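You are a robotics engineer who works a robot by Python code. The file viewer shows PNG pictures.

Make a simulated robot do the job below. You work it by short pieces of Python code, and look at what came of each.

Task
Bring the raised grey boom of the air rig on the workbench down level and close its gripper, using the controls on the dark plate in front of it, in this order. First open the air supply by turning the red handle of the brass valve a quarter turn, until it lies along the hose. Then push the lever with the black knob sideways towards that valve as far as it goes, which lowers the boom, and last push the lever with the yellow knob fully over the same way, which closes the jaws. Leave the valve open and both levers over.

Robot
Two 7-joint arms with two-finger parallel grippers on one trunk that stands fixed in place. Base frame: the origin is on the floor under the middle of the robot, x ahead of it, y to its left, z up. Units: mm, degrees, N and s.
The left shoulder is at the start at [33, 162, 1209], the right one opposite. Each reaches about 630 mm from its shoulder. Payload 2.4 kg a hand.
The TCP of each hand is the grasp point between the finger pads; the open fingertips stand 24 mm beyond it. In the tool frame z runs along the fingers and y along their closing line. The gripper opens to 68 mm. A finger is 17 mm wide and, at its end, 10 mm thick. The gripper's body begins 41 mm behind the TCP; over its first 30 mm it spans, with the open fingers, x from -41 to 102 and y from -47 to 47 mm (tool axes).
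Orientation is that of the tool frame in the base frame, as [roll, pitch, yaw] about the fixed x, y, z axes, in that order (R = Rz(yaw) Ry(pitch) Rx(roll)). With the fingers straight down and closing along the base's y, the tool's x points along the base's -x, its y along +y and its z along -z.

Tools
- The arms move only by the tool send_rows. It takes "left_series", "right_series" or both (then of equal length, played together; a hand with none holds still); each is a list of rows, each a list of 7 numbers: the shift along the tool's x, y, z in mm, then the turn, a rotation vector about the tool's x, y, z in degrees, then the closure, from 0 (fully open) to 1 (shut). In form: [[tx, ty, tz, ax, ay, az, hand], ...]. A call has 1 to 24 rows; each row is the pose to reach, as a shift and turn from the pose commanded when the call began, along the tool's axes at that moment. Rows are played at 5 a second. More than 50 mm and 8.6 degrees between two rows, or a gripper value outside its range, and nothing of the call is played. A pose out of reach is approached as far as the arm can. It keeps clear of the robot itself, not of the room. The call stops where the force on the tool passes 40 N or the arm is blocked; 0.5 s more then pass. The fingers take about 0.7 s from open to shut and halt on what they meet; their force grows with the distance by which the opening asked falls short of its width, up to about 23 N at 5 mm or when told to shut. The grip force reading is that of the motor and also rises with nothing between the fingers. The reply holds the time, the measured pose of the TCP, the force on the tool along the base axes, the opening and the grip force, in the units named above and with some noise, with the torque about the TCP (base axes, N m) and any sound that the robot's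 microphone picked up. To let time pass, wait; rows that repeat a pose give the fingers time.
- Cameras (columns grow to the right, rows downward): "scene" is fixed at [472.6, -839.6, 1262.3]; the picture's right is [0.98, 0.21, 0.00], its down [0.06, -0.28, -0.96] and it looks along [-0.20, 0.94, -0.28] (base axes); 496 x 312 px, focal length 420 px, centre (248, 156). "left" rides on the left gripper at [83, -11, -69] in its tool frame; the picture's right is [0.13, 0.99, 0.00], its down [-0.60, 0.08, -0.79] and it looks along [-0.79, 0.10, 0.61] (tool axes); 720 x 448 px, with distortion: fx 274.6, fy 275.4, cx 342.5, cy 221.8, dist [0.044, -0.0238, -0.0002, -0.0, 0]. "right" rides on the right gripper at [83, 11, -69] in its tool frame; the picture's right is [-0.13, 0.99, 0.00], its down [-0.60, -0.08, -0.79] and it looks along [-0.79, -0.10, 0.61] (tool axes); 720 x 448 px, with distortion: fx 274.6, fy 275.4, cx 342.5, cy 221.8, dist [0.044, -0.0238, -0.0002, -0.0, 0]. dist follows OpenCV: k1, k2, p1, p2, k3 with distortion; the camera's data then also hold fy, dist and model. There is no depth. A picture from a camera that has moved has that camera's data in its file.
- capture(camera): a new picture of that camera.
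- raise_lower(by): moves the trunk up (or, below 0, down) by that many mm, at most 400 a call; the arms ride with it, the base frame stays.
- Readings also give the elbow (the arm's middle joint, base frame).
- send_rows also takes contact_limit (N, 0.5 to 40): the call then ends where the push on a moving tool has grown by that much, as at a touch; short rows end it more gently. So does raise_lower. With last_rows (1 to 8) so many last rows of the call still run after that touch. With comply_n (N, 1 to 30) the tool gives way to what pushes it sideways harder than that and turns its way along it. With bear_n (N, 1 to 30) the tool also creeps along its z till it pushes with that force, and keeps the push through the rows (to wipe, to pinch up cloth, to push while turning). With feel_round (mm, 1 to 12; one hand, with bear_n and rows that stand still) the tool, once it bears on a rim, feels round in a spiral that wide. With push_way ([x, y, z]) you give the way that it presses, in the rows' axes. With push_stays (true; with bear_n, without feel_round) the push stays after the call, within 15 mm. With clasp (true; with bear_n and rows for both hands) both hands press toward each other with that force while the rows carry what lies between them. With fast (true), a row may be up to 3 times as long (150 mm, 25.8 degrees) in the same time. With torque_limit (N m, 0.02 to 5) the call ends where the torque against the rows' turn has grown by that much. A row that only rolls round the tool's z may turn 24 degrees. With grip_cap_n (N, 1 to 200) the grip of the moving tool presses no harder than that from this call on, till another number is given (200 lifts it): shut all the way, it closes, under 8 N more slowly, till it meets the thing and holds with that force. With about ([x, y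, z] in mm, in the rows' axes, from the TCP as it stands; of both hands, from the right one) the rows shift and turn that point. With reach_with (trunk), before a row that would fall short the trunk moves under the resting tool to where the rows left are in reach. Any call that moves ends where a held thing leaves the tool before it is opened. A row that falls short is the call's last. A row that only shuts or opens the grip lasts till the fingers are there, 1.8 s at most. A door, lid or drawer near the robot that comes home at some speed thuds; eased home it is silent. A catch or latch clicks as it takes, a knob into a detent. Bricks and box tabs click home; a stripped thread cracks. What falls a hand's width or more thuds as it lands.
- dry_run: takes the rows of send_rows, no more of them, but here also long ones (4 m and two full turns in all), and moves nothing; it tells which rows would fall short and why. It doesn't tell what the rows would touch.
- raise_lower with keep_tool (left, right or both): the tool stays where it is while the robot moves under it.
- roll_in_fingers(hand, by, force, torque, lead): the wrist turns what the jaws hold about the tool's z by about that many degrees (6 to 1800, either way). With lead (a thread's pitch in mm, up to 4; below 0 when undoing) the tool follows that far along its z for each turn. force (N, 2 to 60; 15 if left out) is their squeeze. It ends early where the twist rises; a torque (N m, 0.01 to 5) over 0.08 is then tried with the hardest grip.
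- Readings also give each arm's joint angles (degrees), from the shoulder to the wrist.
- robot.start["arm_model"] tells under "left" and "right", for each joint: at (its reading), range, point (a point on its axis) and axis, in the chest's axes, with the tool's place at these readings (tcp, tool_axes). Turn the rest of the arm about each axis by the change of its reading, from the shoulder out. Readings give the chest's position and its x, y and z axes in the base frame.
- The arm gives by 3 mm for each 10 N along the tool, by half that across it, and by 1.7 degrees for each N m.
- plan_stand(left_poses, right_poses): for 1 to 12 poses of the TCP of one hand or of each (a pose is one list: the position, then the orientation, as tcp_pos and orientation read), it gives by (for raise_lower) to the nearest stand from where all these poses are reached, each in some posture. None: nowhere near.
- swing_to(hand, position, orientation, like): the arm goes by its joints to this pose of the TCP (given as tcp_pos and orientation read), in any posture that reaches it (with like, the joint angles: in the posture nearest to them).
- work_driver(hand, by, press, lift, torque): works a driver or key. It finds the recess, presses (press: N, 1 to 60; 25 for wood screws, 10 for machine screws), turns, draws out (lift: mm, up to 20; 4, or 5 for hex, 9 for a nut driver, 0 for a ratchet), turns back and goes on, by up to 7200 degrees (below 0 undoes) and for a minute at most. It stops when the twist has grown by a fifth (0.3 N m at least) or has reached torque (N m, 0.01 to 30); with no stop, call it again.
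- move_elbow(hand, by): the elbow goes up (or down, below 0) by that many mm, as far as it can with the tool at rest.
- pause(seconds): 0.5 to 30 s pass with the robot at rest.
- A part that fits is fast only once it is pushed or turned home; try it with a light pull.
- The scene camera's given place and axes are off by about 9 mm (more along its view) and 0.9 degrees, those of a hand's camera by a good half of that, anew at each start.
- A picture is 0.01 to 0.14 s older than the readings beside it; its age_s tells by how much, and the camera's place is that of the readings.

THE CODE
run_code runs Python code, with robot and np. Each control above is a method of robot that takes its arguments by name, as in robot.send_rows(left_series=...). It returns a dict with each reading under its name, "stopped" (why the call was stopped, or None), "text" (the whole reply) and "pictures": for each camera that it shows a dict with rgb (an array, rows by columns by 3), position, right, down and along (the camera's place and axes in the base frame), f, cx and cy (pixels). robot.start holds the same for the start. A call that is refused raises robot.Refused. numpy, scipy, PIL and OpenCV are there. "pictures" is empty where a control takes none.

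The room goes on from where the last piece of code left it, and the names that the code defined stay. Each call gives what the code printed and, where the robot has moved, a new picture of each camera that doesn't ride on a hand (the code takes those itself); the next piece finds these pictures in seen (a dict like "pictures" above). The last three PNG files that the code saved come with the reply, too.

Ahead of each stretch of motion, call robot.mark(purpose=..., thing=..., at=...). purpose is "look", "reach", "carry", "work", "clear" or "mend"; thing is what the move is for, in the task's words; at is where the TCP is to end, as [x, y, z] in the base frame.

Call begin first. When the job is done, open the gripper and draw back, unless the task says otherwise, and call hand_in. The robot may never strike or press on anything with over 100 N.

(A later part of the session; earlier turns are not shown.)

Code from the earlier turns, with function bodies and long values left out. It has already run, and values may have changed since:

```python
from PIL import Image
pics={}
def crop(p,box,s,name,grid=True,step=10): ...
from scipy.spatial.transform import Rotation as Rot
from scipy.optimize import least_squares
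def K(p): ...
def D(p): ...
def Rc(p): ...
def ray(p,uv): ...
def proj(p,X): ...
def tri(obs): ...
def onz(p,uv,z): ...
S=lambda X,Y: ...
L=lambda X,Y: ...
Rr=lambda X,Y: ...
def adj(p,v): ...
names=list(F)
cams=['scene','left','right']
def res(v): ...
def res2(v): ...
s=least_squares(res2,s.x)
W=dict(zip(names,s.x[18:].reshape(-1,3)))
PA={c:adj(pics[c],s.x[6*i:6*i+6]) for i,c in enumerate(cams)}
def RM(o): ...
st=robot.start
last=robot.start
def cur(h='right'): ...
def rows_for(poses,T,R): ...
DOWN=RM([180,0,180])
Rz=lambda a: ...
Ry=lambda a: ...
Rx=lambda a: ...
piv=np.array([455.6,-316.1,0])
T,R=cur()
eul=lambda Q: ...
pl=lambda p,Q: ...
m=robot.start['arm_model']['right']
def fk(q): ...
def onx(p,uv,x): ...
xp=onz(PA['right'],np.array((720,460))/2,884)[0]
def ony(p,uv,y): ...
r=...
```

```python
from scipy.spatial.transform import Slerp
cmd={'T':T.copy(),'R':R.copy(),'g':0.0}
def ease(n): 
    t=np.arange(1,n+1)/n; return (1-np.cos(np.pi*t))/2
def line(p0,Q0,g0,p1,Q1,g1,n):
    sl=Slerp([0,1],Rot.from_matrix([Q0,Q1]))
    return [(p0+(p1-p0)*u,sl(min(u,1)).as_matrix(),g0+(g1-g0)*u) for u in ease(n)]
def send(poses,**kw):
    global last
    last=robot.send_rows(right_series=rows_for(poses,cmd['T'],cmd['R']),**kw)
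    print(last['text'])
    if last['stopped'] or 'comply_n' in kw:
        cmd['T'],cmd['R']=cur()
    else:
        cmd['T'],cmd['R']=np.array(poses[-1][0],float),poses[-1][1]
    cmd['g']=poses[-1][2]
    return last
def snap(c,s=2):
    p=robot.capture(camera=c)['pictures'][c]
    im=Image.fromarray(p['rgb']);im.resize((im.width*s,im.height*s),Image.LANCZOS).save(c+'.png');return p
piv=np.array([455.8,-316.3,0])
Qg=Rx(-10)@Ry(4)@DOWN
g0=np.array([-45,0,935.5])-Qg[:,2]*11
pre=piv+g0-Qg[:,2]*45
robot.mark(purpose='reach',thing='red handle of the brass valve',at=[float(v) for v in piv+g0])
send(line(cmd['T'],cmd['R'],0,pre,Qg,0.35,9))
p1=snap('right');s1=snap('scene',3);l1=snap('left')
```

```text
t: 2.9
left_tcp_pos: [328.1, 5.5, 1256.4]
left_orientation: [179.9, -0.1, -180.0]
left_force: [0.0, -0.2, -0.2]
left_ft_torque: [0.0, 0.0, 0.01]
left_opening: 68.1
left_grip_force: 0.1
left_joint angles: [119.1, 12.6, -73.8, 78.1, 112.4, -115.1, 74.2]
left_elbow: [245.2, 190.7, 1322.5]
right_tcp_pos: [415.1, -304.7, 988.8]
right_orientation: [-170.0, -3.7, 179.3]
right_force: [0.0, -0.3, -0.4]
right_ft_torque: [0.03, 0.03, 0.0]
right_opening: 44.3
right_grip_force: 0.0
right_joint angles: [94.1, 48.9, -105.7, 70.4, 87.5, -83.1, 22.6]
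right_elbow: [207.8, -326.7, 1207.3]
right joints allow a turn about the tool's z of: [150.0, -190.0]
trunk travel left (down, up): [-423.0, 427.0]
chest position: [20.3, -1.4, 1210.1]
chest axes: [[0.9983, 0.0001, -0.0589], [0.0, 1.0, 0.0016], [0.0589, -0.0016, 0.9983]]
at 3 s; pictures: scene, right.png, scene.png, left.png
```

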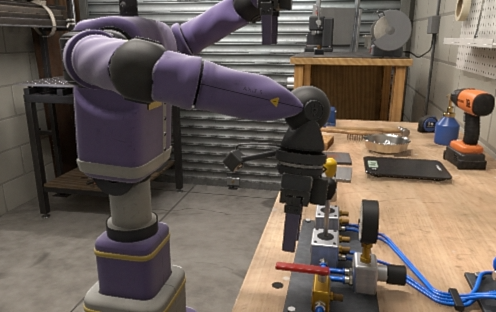

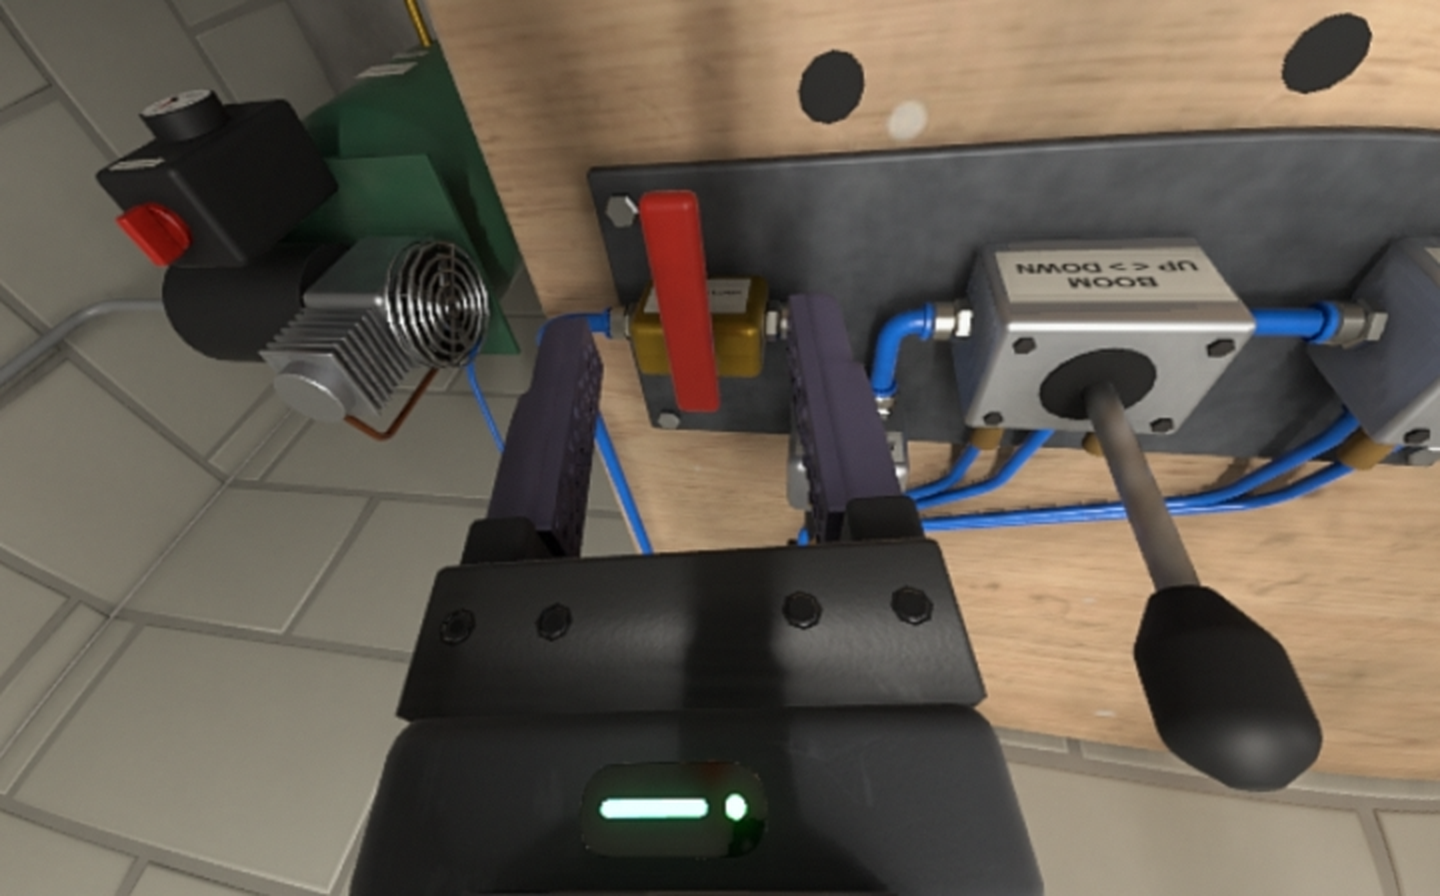

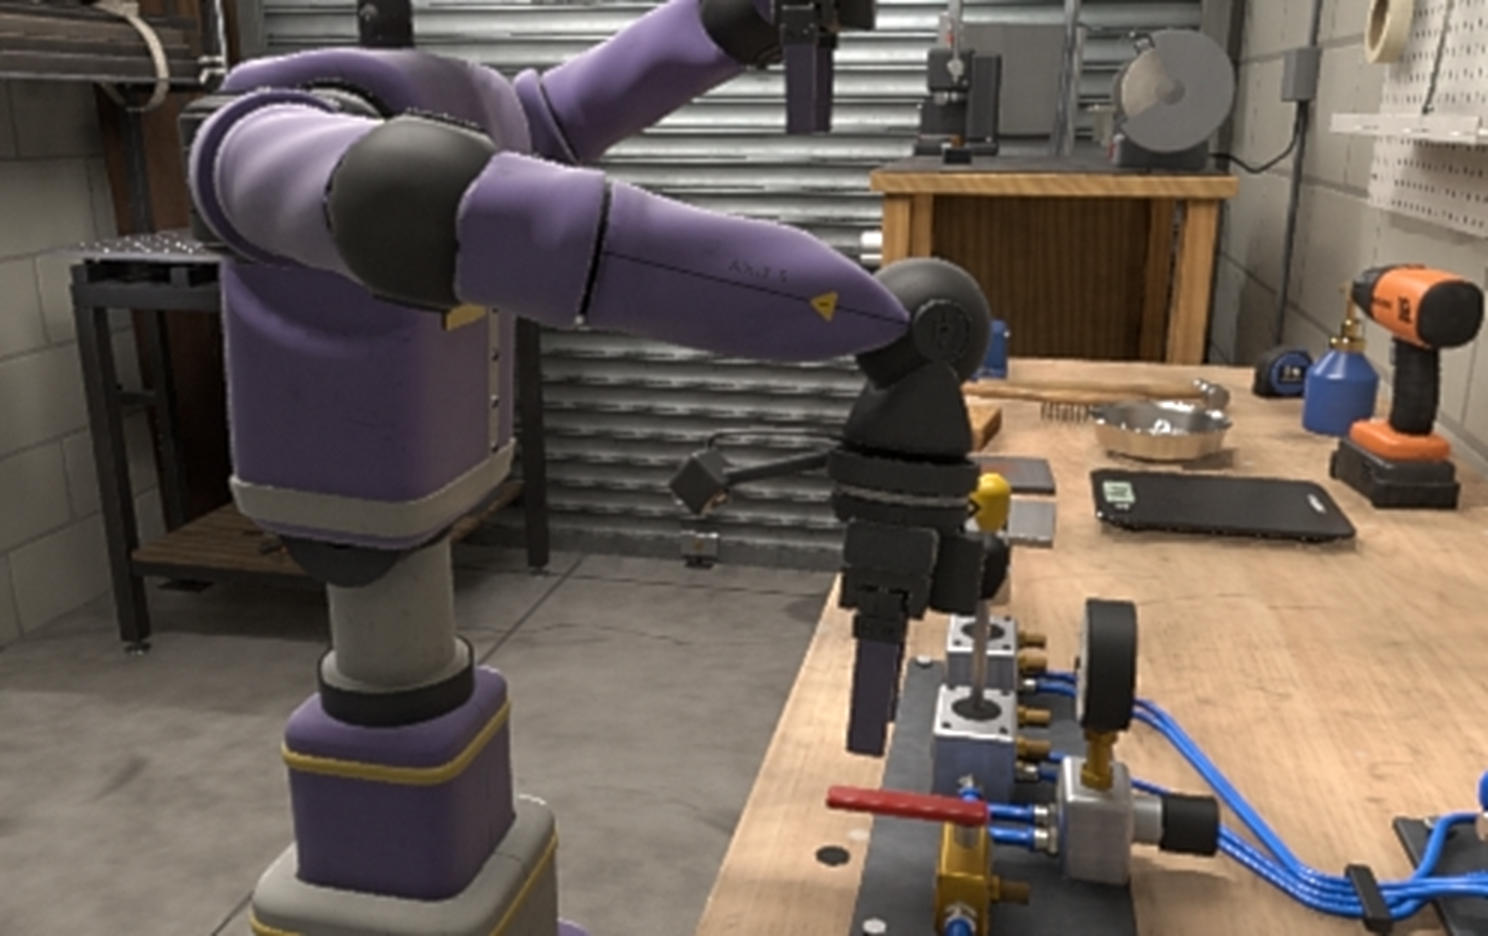

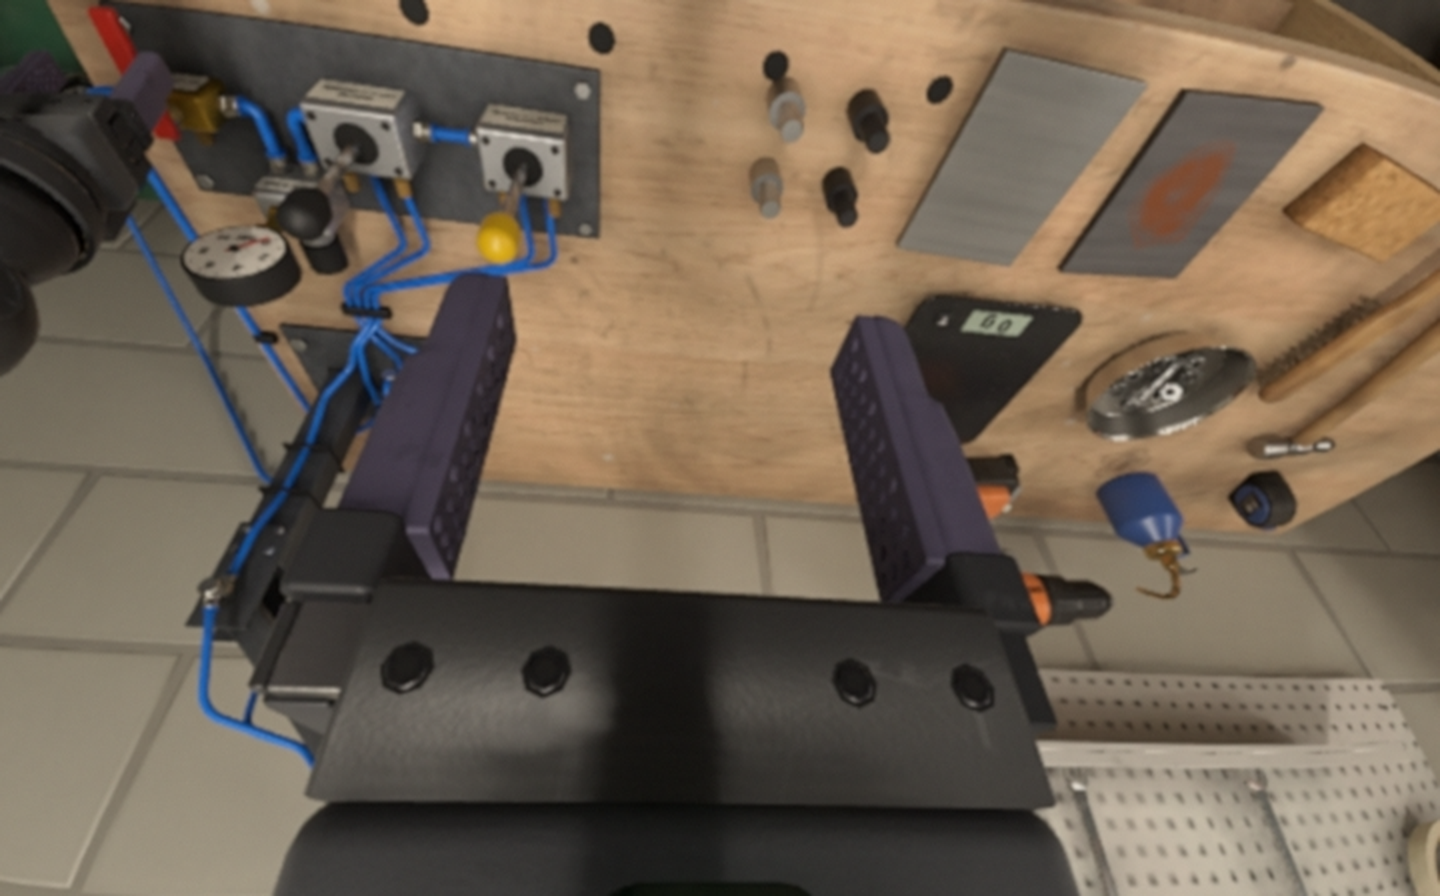

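```python
def cal(p,c):
    if c=='scene':
        q=dict(PA['scene']);q['rgb']=p['rgb'];return q
    R0=Rc(pics[c]);dR=np.linalg.inv(R0)@Rc(PA[c]);dt=np.linalg.inv(R0)@(PA[c]['position']-pics[c]['position'])
    q=dict(p);q['position']=p['position']+Rc(p)@dt;q['right'],q['down'],q['along']=(Rc(p)@dR).T;return q
O1={'bbase':(1098,384),'b1':(1023,345),'b2':(992,418),'htip':(669,196),'hend':(699,410),'hole1':(831,87),'hole2':(1326,53),'bolt_nr':(620,211),'bolt_fr':(668,420),'y2':(1416,436),'bknob':(1234,706)}
c1=cal(p1,'right')
for k,uv in O1.items(): print(k,proj(c1,W[k])[0]-(np.array(uv)/2-.5))
def res3(v):
    global PA
    r=list(res2(v));X=dict(zip(names,v[18:].reshape(-1,3)))
    PA={c:adj(pics[c],v[6*i:6*i+6]) for i,c in enumerate(cams)}
    c1=cal(p1,'right')
    for k,uv in O1.items(): r+=list((proj(c1,X[k])[0]-(np.array(uv)/2-.5))/(5 if k=='bknob' else 2 if k in('htip','hend') else 0.8))
    for h,y,uv in (('right',-43,(199.6,97)),('right',34,(216.8,89.6)),('left',-43,(265.6,43.8))):
        x=np.array(st[h+'_tcp_pos'])+RM(st[h+'_orientation'])@[0,y,24]
        r+=list((proj(PA['scene'],x)[0]-uv)/1.0)
    return np.array(r)
s=least_squares(res3,s.x);res3(s.x)
print(s.cost,s.x[:18].reshape(3,6))
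W=dict(zip(names,s.x[18:].reshape(-1,3)))
for k in W: print(k,W[k])
```

```text
bbase [-3.4  0.2]
b1 [-1.3 -0.6]
b2 [-1.7  0.2]
htip [-3.  -1.3]
hend [-2.2  0.5]
hole1 [-2.3 -0.7]
hole2 [-1.6 -0.7]
bolt_nr [-1.  -0.5]
bolt_fr [-2.   0.6]
y2 [-1.3 -0.3]
bknob [-2.3  0. ]
18.618794662241168 [[ -6.5  -2.3 -13.5   0.3   0.    0.1]
 [  6.    1.1  -2.6   0.3  -0.2   0.2]
 [ -2.8  -0.6   4.9   0.4   0.    0.5]]
ybase [456.9 -88.2 928.6]
bbase [ 456.6 -197.9  928.5]
yknob [ 456.6  -88.5 1017.2]
bknob [ 456.9 -197.6 1016.9]
htip [ 392.2 -314.6  936.3]
hend [ 466.  -315.1  936.3]
bolt_nl [418.9 -50.1 888.2]
bolt_nr [ 419.1 -345.1  888.2]
bolt_fr [ 524.1 -344.8  888.2]
hole1 [ 390.4 -277.7  878. ]
hole2 [ 390.3 -157.9  878. ]
hole3 [389.6 -38.1 878. ]
hole4 [389.4  82.4 878. ]
gauge [ 504.  -267.9  991.9]
corner [407.  -39.  881.6]
b1 [ 441.9 -221.3  929. ]
b2 [ 471.8 -221.2  929.1]
y1 [ 441.8 -111.4  929. ]
y2 [ 471.9 -111.3  929.1]
y3 [442.1 -65.3 929. ]
y4 [472.1 -65.2 929. ]
at 3 s; pictures: none, as the robot has not moved
```

```python
piv=np.array([456.8,-314.8,0])
g0=np.array([-45,0,934.])-Qg[:,2]*12
robot.mark(purpose='reach',thing='red handle of the brass valve',at=[float(v) for v in piv+g0])
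ps=line(cmd['T'],cmd['R'],0.35,piv+g0,Qg,0.5,4)+[(piv+g0,Qg,1.0)]
send(ps)
p2=snap('right');s2=snap('scene',3)
```

```text
t: 5.0
left_tcp_pos: [326.5, 4.2, 1257.2]
left_orientation: [179.8, -0.1, -180.0]
left_force: [0.7, -0.1, 0.4]
left_ft_torque: [0.01, -0.02, -0.03]
left_opening: 68.1
left_grip_force: 0.1
left_joint angles: [119.1, 13.1, -73.6, 78.5, 112.6, -115.1, 74.3]
left_elbow: [244.9, 194.8, 1321.2]
right_tcp_pos: [413.8, -316.7, 945.6]
right_orientation: [-170.1, -3.9, 179.3]
right_force: [0.7, -10.8, 2.1]
right_ft_torque: [0.05, 0.02, 0.04]
right_opening: 15.7
right_grip_force: 23.0
right_joint angles: [87.3, 47.5, -105.7, 65.5, 86.1, -77.1, 20.6]
right_elbow: [210.8, -320.8, 1186.5]
right joints allow a turn about the tool's z of: [150.0, -190.0]
trunk travel left (down, up): [-423.0, 427.0]
chest position: [19.5, -5.8, 1211.6]
chest axes: [[0.9983, -0.0003, -0.0588], [0.0006, 1.0, 0.0041], [0.0588, -0.0041, 0.9983]]
at 5 s; pictures: scene, right.png, scene.png
```

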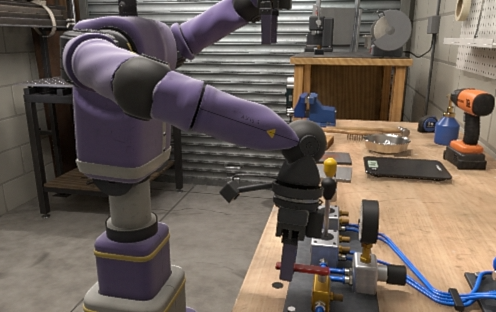

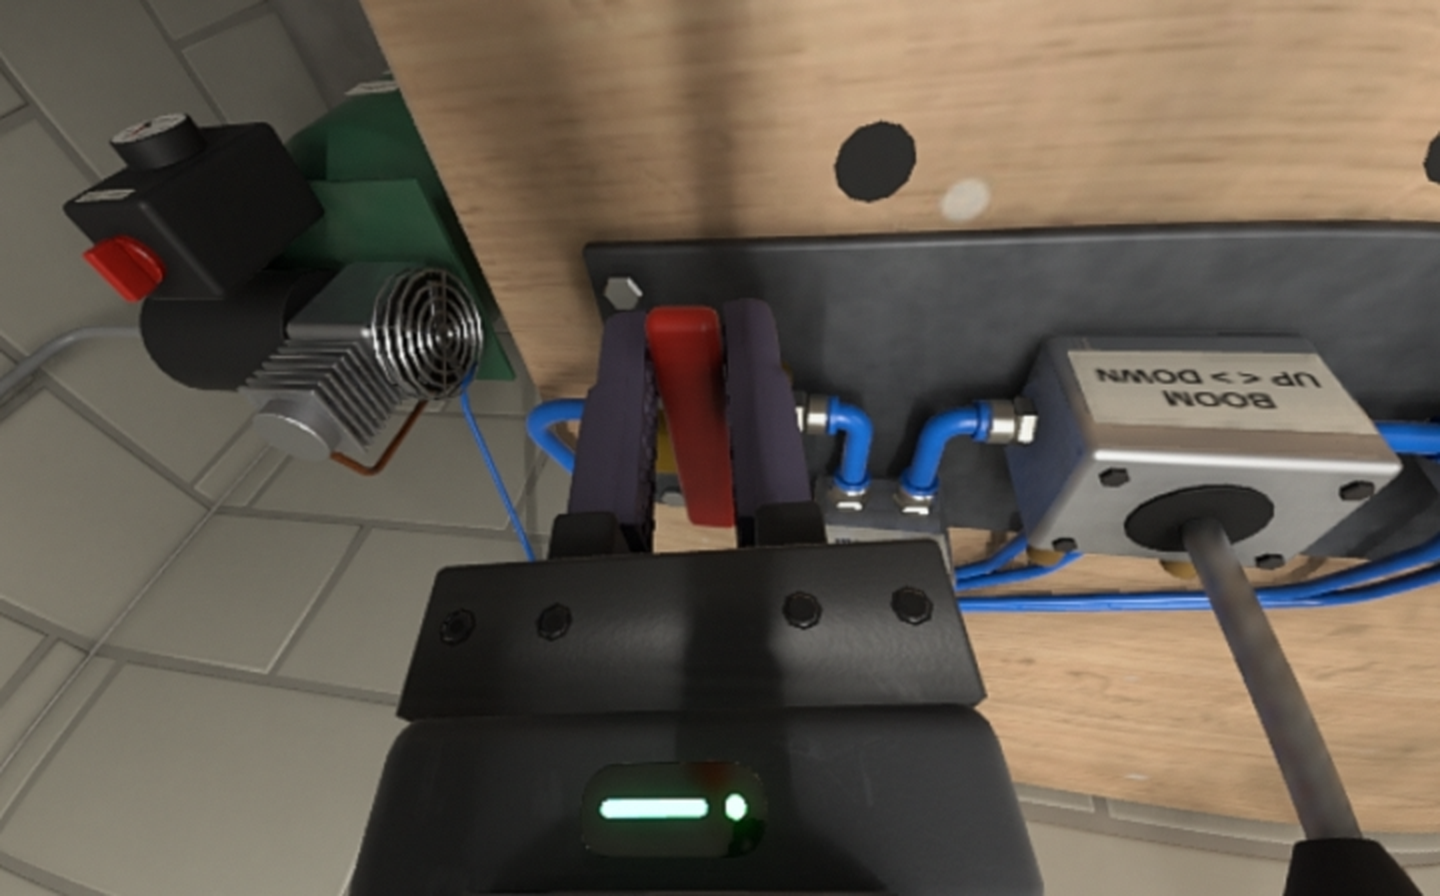

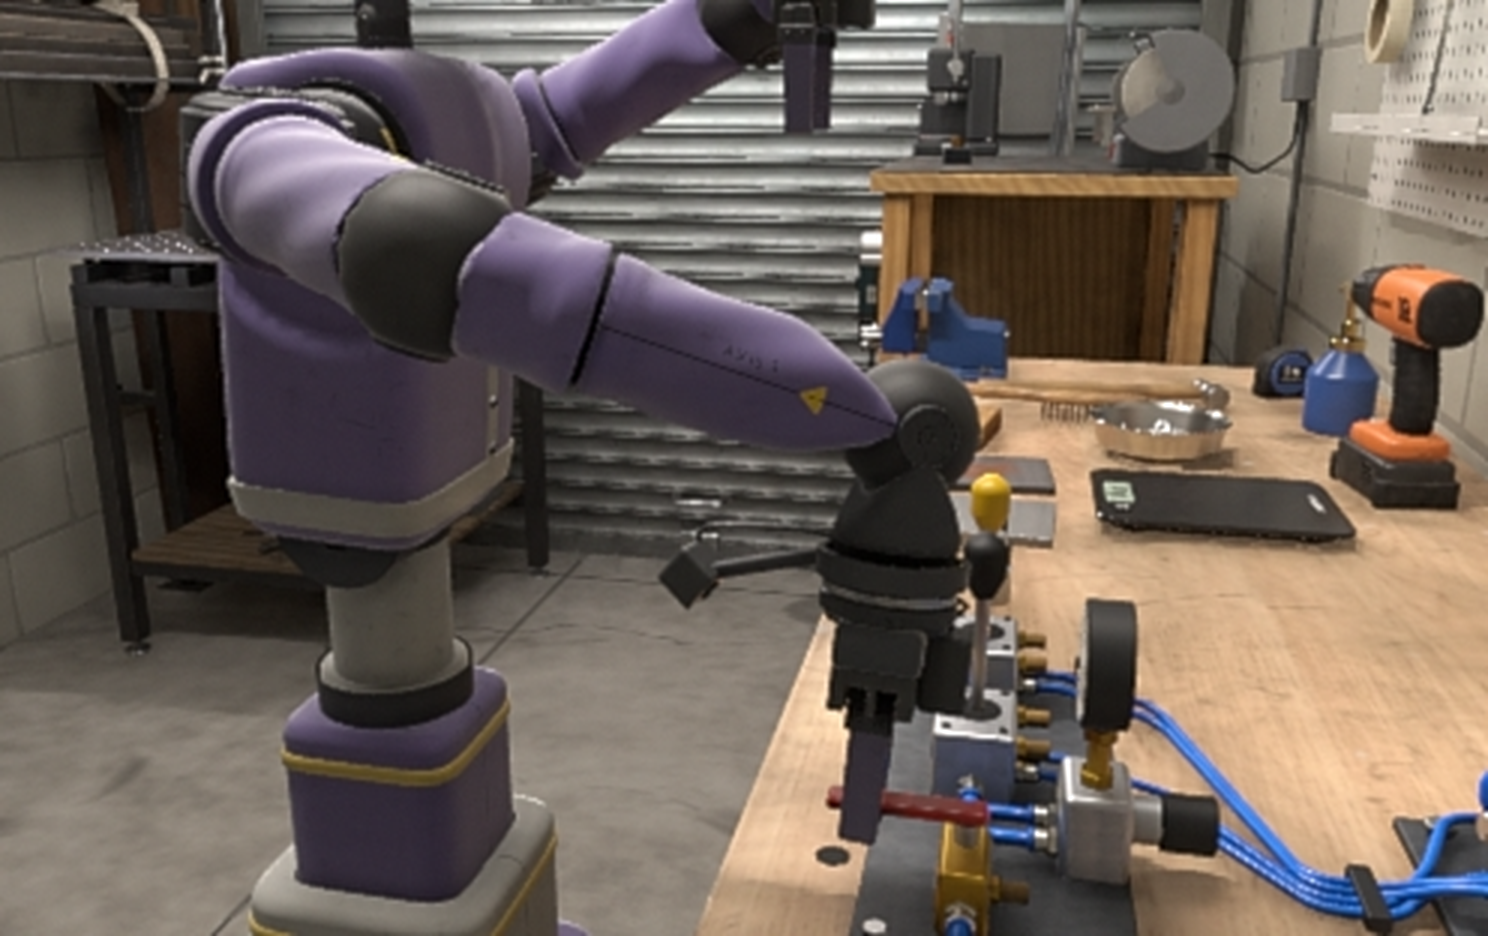

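```python
grip_read=last
O2={'bbase':(1199,517),'b1':(1113,477),'b2':(1063,544),'htip':(682,315),'hend':(713,526),'hole1':(875,161),'bolt_nr':(622,292)}
c2=cal(p2,'right')
print(p2['position'],p2['age_s'],cur()[0]+cur()[1]@[83,11,-69])
for k,uv in O2.items(): print(k,proj(c2,W[k])[0]-(np.array(uv)/2-.5))
Tg,Rg=cur()
for y in (-7.8,7.8):
    x=Tg+Rg@[8,y,24];print(y,(proj(c2,x)[0]+.5)*2,(proj(p2,x)[0]+.5)*2)
r=robot.capture(camera='right');print(r['text']);p2b=r['pictures']['right'];print(p2b['position'])
crop(p2b,(260,110,440,290),6,'a.png')
```

```text
[ 333.7 -292.3 1018.2] 0.102 [ 335.8 -293.  1017.2]
bbase [ 1.7 -2.8]
b1 [ 2.9 -4.2]
b2 [ 2.4 -2.7]
htip [ 2.8 -4.3]
hend [ 1.8 -2.4]
hole1 [ 1.6 -3.3]
bolt_nr [ 1.5 -2.3]
-7.8 [643.8 319.1] [644.  323.6]
7.8 [712.3 311.9] [715.4 316.1]
taken
[ 333.7 -292.3 1018.2]
at 5 s; pictures: a.png
```

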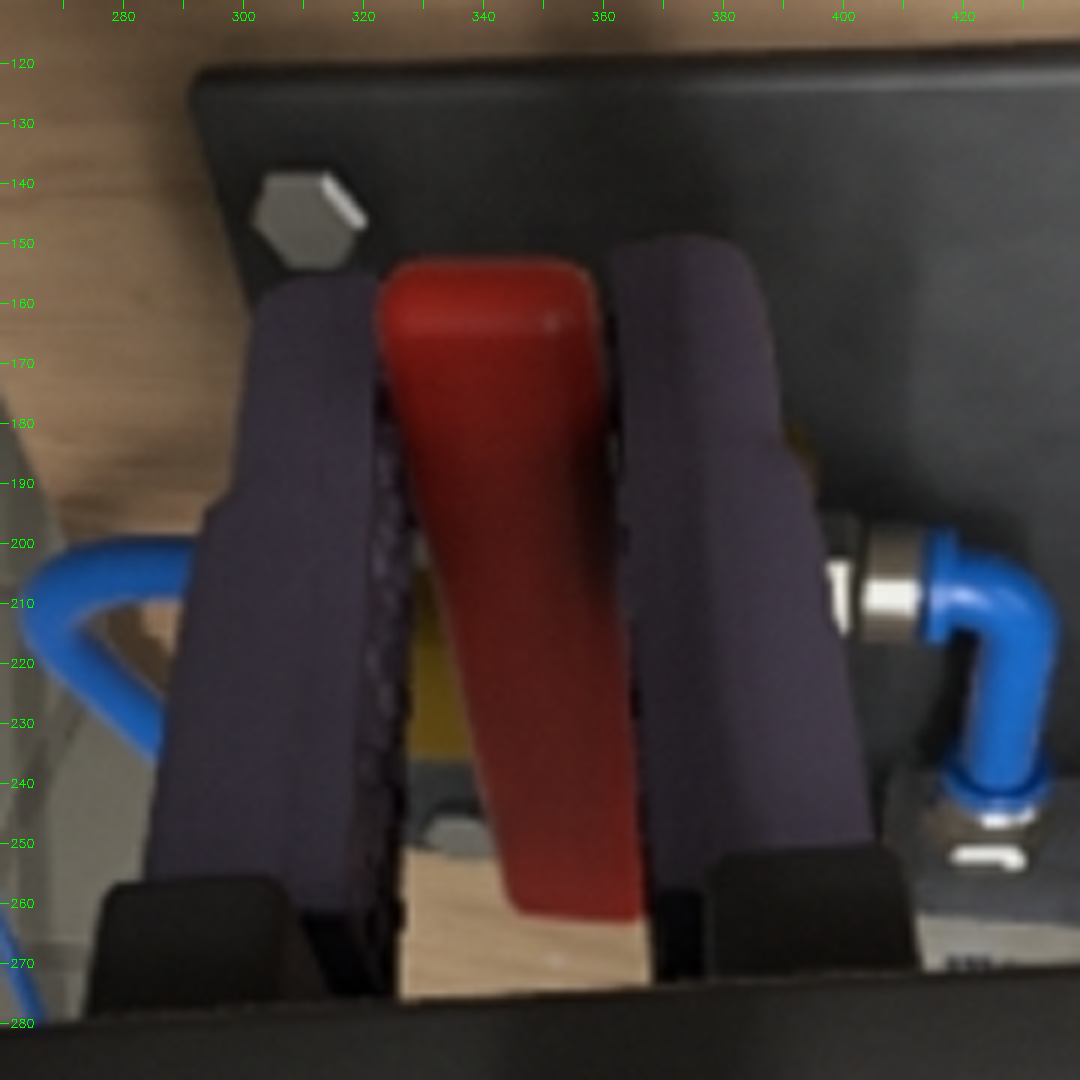

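```python
piv=np.array([456.5,-317.2,0])
g0=np.array([-44.7,0,934.])-Qg[:,2]*12
arc=lambda a,g=1.0:(piv+Rz(a)@g0,Rz(a)@Qg,g)
robot.mark(purpose='work',thing='red handle of the brass valve',at=[float(v) for v in arc(90)[0]])
send([arc(a) for a in (2,8,15,22,29,36,42,45)],contact_limit=30)
p3=snap('right');s3=snap('scene',3)
print(arc(45)[0])
```

```text
t: 7.0
left_tcp_pos: [328.5, 4.8, 1256.0]
left_orientation: [179.8, -0.1, -180.0]
left_force: [-0.5, -0.8, 0.0]
left_ft_torque: [-0.01, -0.03, 0.02]
left_opening: 68.1
left_grip_force: 0.0
left_joint angles: [119.4, 13.0, -73.5, 78.2, 112.6, -115.4, 74.1]
left_elbow: [244.3, 190.2, 1317.8]
right_tcp_pos: [423.4, -349.3, 945.8]
right_orientation: [-169.9, -4.1, -137.1]
right_force: [2.6, -8.1, -2.1]
right_ft_torque: [0.08, 0.17, -0.49]
right_opening: 15.8
right_grip_force: 23.3
right_joint angles: [88.5, 52.5, -107.3, 66.3, 84.1, -68.3, -26.1]
right_elbow: [197.4, -334.6, 1184.7]
right joints allow a turn about the tool's z of: [200.0, -140.0]
trunk travel left (down, up): [-423.0, 427.0]
chest position: [20.5, -4.7, 1210.0]
chest axes: [[0.9982, 0.0002, -0.0604], [0.0, 1.0, 0.0043], [0.0604, -0.0043, 0.9982]]
[ 424.  -346.7  945.8]
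at 7 s; pictures: scene, right.png, scene.png
```

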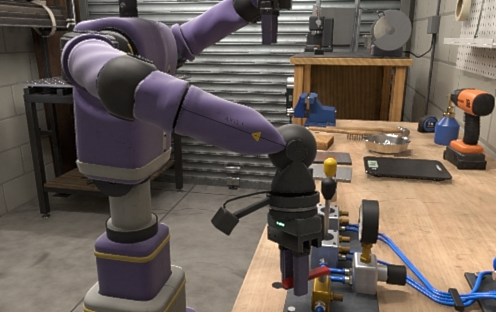

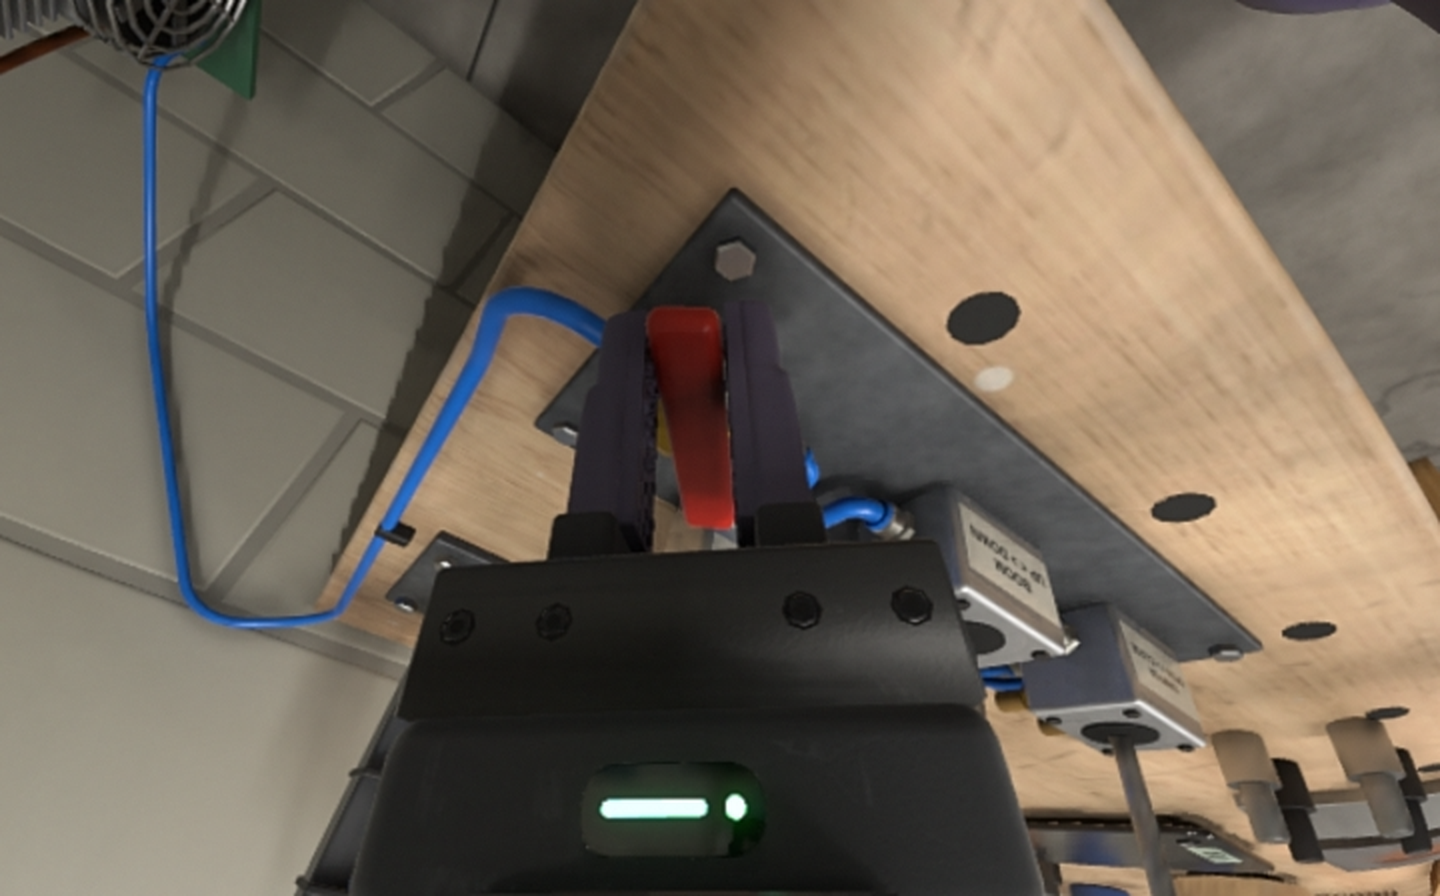

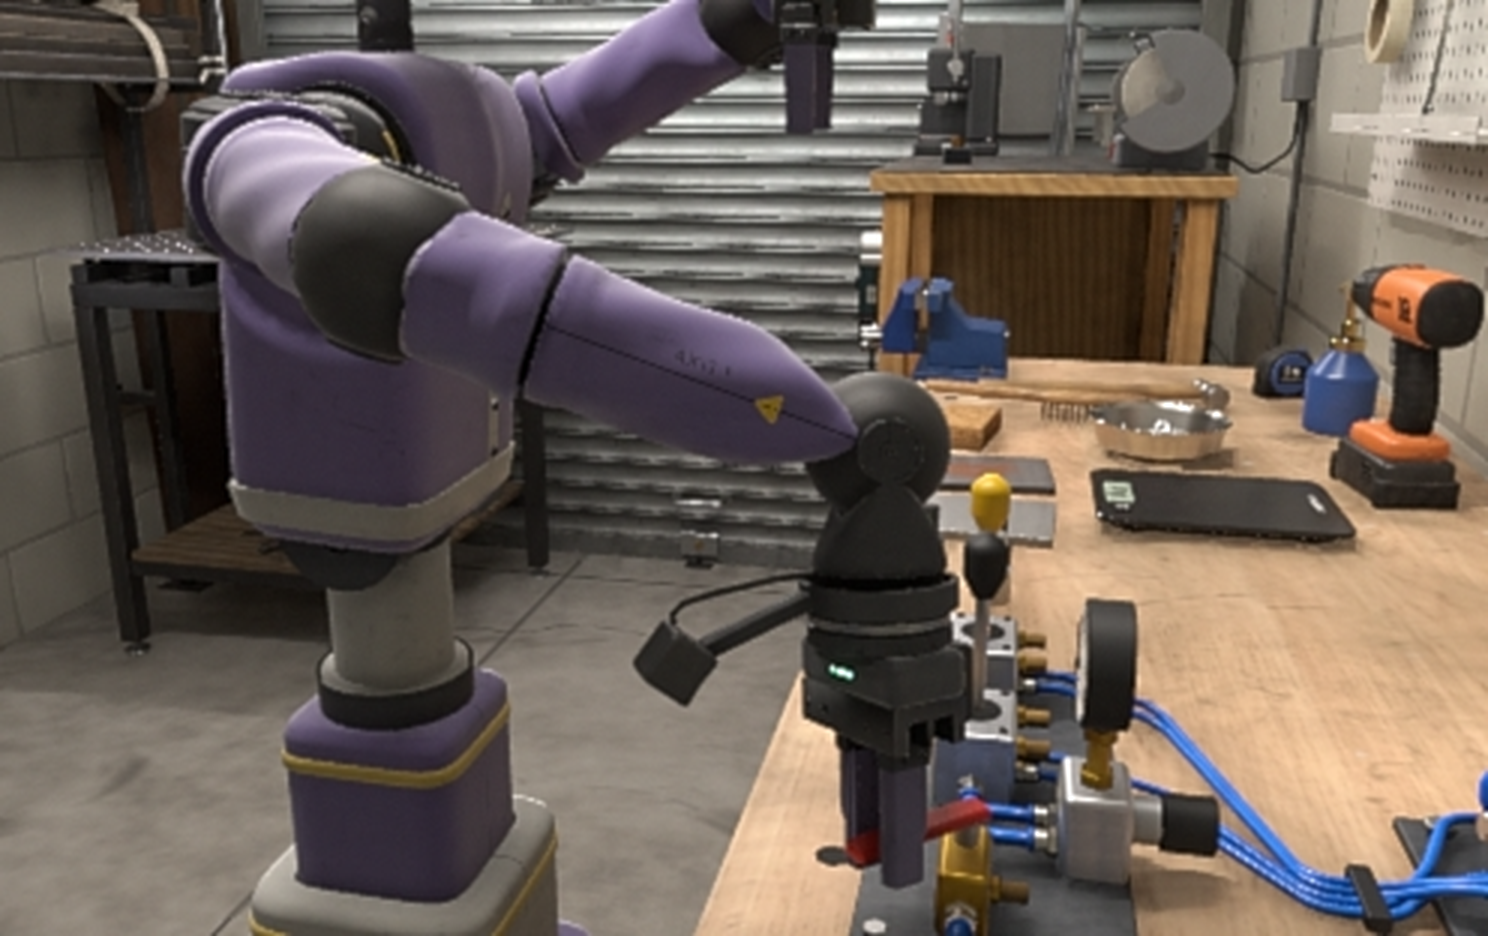

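```python
piv=np.array([456.6,-319.7,0])
robot.mark(purpose='work',thing='red handle of the brass valve',at=[float(v) for v in arc(92)[0]])
send([arc(a) for a in (48,54,61,68,75,82,87,90,92)],contact_limit=20)
p4=snap('right');s4=snap('scene',3);l4=snap('left')
print(arc(92)[0])
```

```text
t: 9.7
left_tcp_pos: [328.3, 4.8, 1256.2]
left_orientation: [179.8, -0.1, -180.0]
left_force: [0.3, 0.8, 0.7]
left_ft_torque: [-0.01, 0.02, 0.0]
left_opening: 68.1
left_grip_force: 0.1
left_joint angles: [119.5, 13.0, -73.4, 78.6, 112.9, -115.4, 74.7]
left_elbow: [241.2, 192.4, 1320.6]
right_tcp_pos: [458.6, -366.1, 946.3]
right_orientation: [-170.0, -3.7, -89.9]
right_force: [6.0, -6.2, -3.7]
right_ft_torque: [0.04, 0.07, -0.43]
right_opening: 15.8
right_grip_force: 23.1
right_joint angles: [83.3, 48.1, -98.9, 48.0, 91.7, -63.3, -89.3]
right_elbow: [212.4, -322.4, 1171.0]
right joints allow a turn about the tool's z of: [260.0, -80.0]
trunk travel left (down, up): [-423.0, 427.0]
chest position: [22.2, -4.7, 1209.4]
chest axes: [[0.9981, 0.0002, -0.0618], [0.0001, 1.0, 0.0039], [0.0618, -0.0039, 0.9981]]
[ 456.1 -363.6  945.8]
at 10 s; pictures: scene, right.png, scene.png, left.png
```

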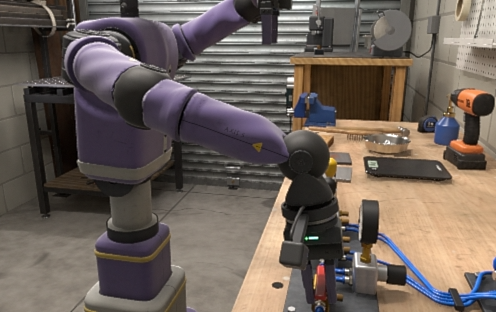

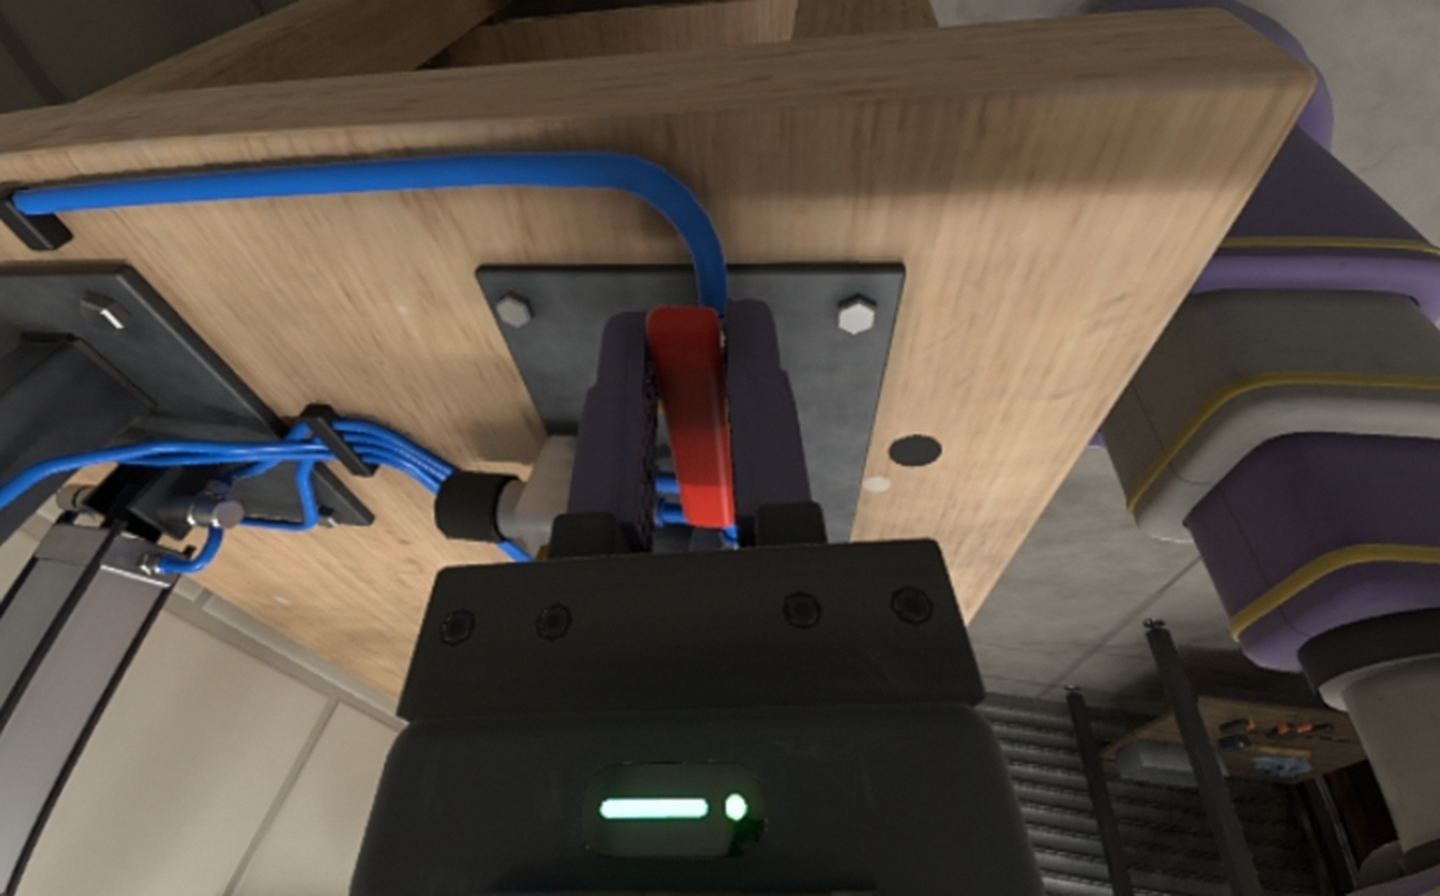

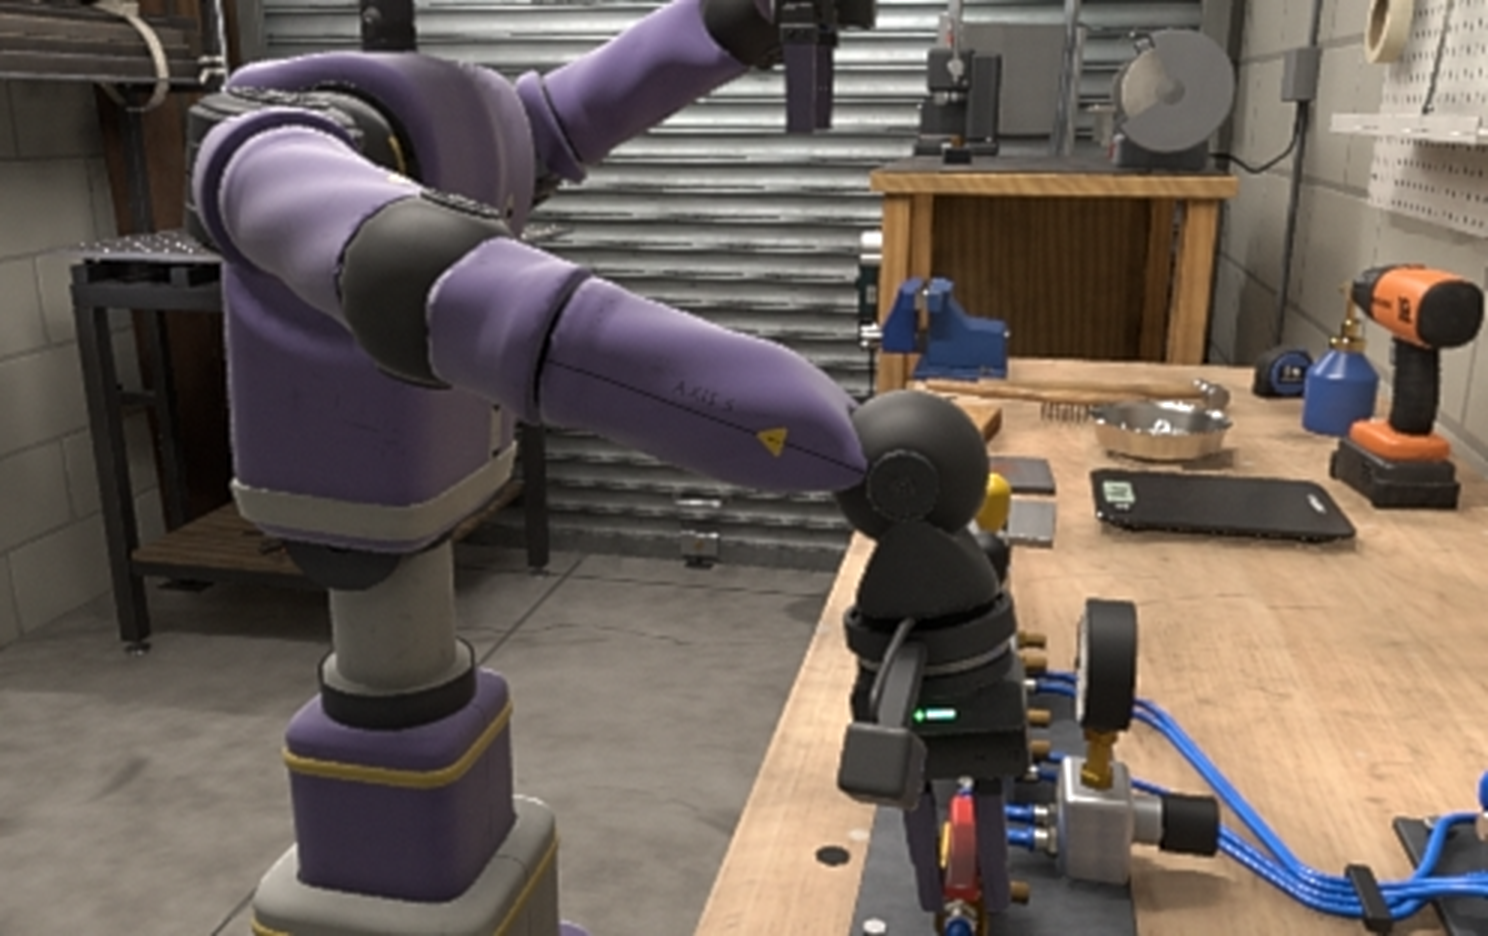

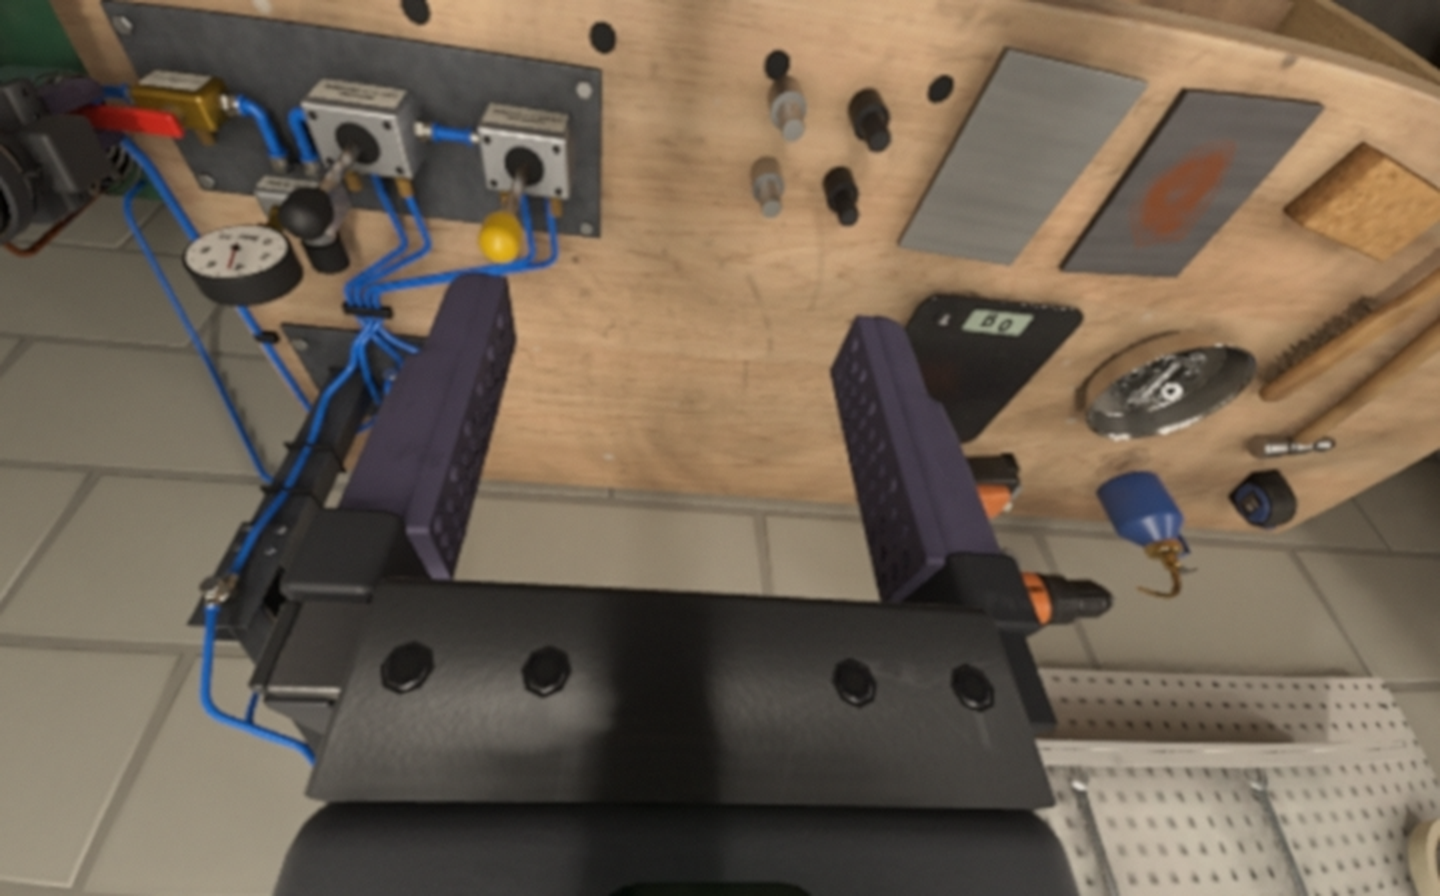

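```python
O3={'bolt_nr':(735,260),'bolt_fr':(566,432),'hole1':(983,318),'hole2':(1183,507),'hole3':(1308,630),'hole4':(1387,712),'bolt_nl':(1226,653)}
O4={'bolt_nr':(856,316),'bolt_fr':(513,312),'hole1':(915,450)}
def res4(v):
    r=list(res3(v));X=dict(zip(names,v[18:].reshape(-1,3)))
    for p,O in ((p2,O2),(p3,O3),(p4,O4)):
        c=cal(p,'right')
        for k,uv in O.items(): r+=list((proj(c,X[k])[0]-(np.array(uv)/2-.5))/(3 if k in('htip','hend') else 1.2))
    return np.array(r)
s=least_squares(res4,s.x);res4(s.x)
print(s.cost,s.x[:18].reshape(3,6))
W=dict(zip(names,s.x[18:].reshape(-1,3)))
for k in W: print(k,W[k])
for p,a,b in ((p2,(682,315),(713,526)),(p4,(683,315),(712,526))):
    c=cal(p,'right');d=onz(c,np.array(a)/2-.5,W['htip'][2])-onz(c,np.array(b)/2-.5,W['htip'][2]);print('handle dir',np.degrees(np.arctan2(d[1],d[0])))
for nm,uv,y in (('btop',S(482,263)[1],W['bbase'][1]),('bbot',S(473,420)[1],W['bbase'][1]),('bl',S(429,320)[1],W['bbase'][1]),('br',S(531,320)[1],W['bbase'][1]),('ytop',S(492,123)[1],W['ybase'][1]),('gtop',S(775,420)[1],W['gauge'][1])): print(nm,ony(PA['scene'],uv,y))
```

```text
40.18577405157809 [[ -4.7  -3.8 -12.2   0.3  -0.3   0.2]
 [  7.9  -1.6  -3.3   0.2  -0.3   0.3]
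 [ -0.8  -2.4   5.1   0.3  -0.1   0.5]]
ybase [458.7 -91.1 929.9]
bbase [ 458.6 -200.4  929.9]
yknob [ 458.1  -91.2 1018.3]
bknob [ 458.5 -199.8 1017.8]
htip [ 394.6 -316.9  937.7]
hend [ 468.2 -317.3  937.8]
bolt_nl [421.  -53.2 889.3]
bolt_nr [ 421.9 -347.6  889.4]
bolt_fr [ 526.4 -347.2  889.3]
hole1 [ 393.1 -280.2  879.2]
hole2 [ 392.4 -160.6  879.1]
hole3 [391.7 -41.3 879.1]
hole4 [391.3  78.6 879.2]
gauge [ 505.9 -270.1  993.3]
corner [409.  -42.2 882.7]
b1 [ 444.1 -223.8  930.4]
b2 [ 473.8 -223.7  930.4]
y1 [ 443.7 -114.3  930.3]
y2 [ 473.5 -114.1  930.3]
y3 [443.9 -68.3 930.3]
y4 [473.8 -68.2 930.3]
handle dir 179.7167522950729
handle dir -89.75854772830556
btop [ 458.9 -200.4 1032.4]
bbot [ 459.  -200.4  994.3]
bl [ 447.8 -200.4 1017.8]
br [ 470.5 -200.4 1019.7]
ytop [ 457.7  -91.1 1034.1]
gtop [ 519.3 -270.1 1027.5]
at 10 s; pictures: none, as the robot has not moved
```

```python
from scipy.interpolate import PchipInterpolator
def curve(pts,n):
    pts=np.array(pts,float);d=np.r_[0,np.cumsum(np.linalg.norm(np.diff(pts,axis=0),axis=1))]
    u=0.6*ease(n)+0.4*np.arange(1,n+1)/n
    return PchipInterpolator(d/d[-1],pts)(u),u
Qp=Rz(90)@Qg
rel=np.array([459.0,-365.8,946.3])
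P,u=curve([rel,[455,-360,990],[453,-300,1052],[452,-215,1077],[453,-176,1070],[456,-165,1045],[456.5,-168,1027]],13)
to_black=[(rel,Qp,0.85),(rel,Qp,0.5)]+[(p,Qp,float(np.interp(v,[0.2,0.6],[0.5,1]))) for p,v in zip(P,u)]
print(P)
rest=[(np.array(p,float),Qp,1) for p in ([456.5,-235,1027],[453,-120,1077],[453,-66,1070],[456.5,-58,1027],[456.5,-125,1027])]
print(robot.dry_run(right_series=rows_for(to_black+rest,cmd['T'],cmd['R']))['text'])
```

```text
[[ 457.6 -365.2  959.1]
 [ 455.9 -362.9  976.4]
 [ 454.7 -358.1  995.8]
 [ 454.  -344.3 1017.5]
 [ 453.4 -321.1 1038.8]
 [ 452.9 -295.  1054.4]
 [ 452.4 -266.2 1066.7]
 [ 452.1 -235.3 1075.1]
 [ 452.1 -206.2 1076.6]
 [ 452.8 -179.6 1071.6]
 [ 454.9 -167.4 1056.7]
 [ 456.2 -165.3 1039. ]
 [ 456.5 -168.  1027. ]]
every row is in reach
at 10 s; pictures: scene
```

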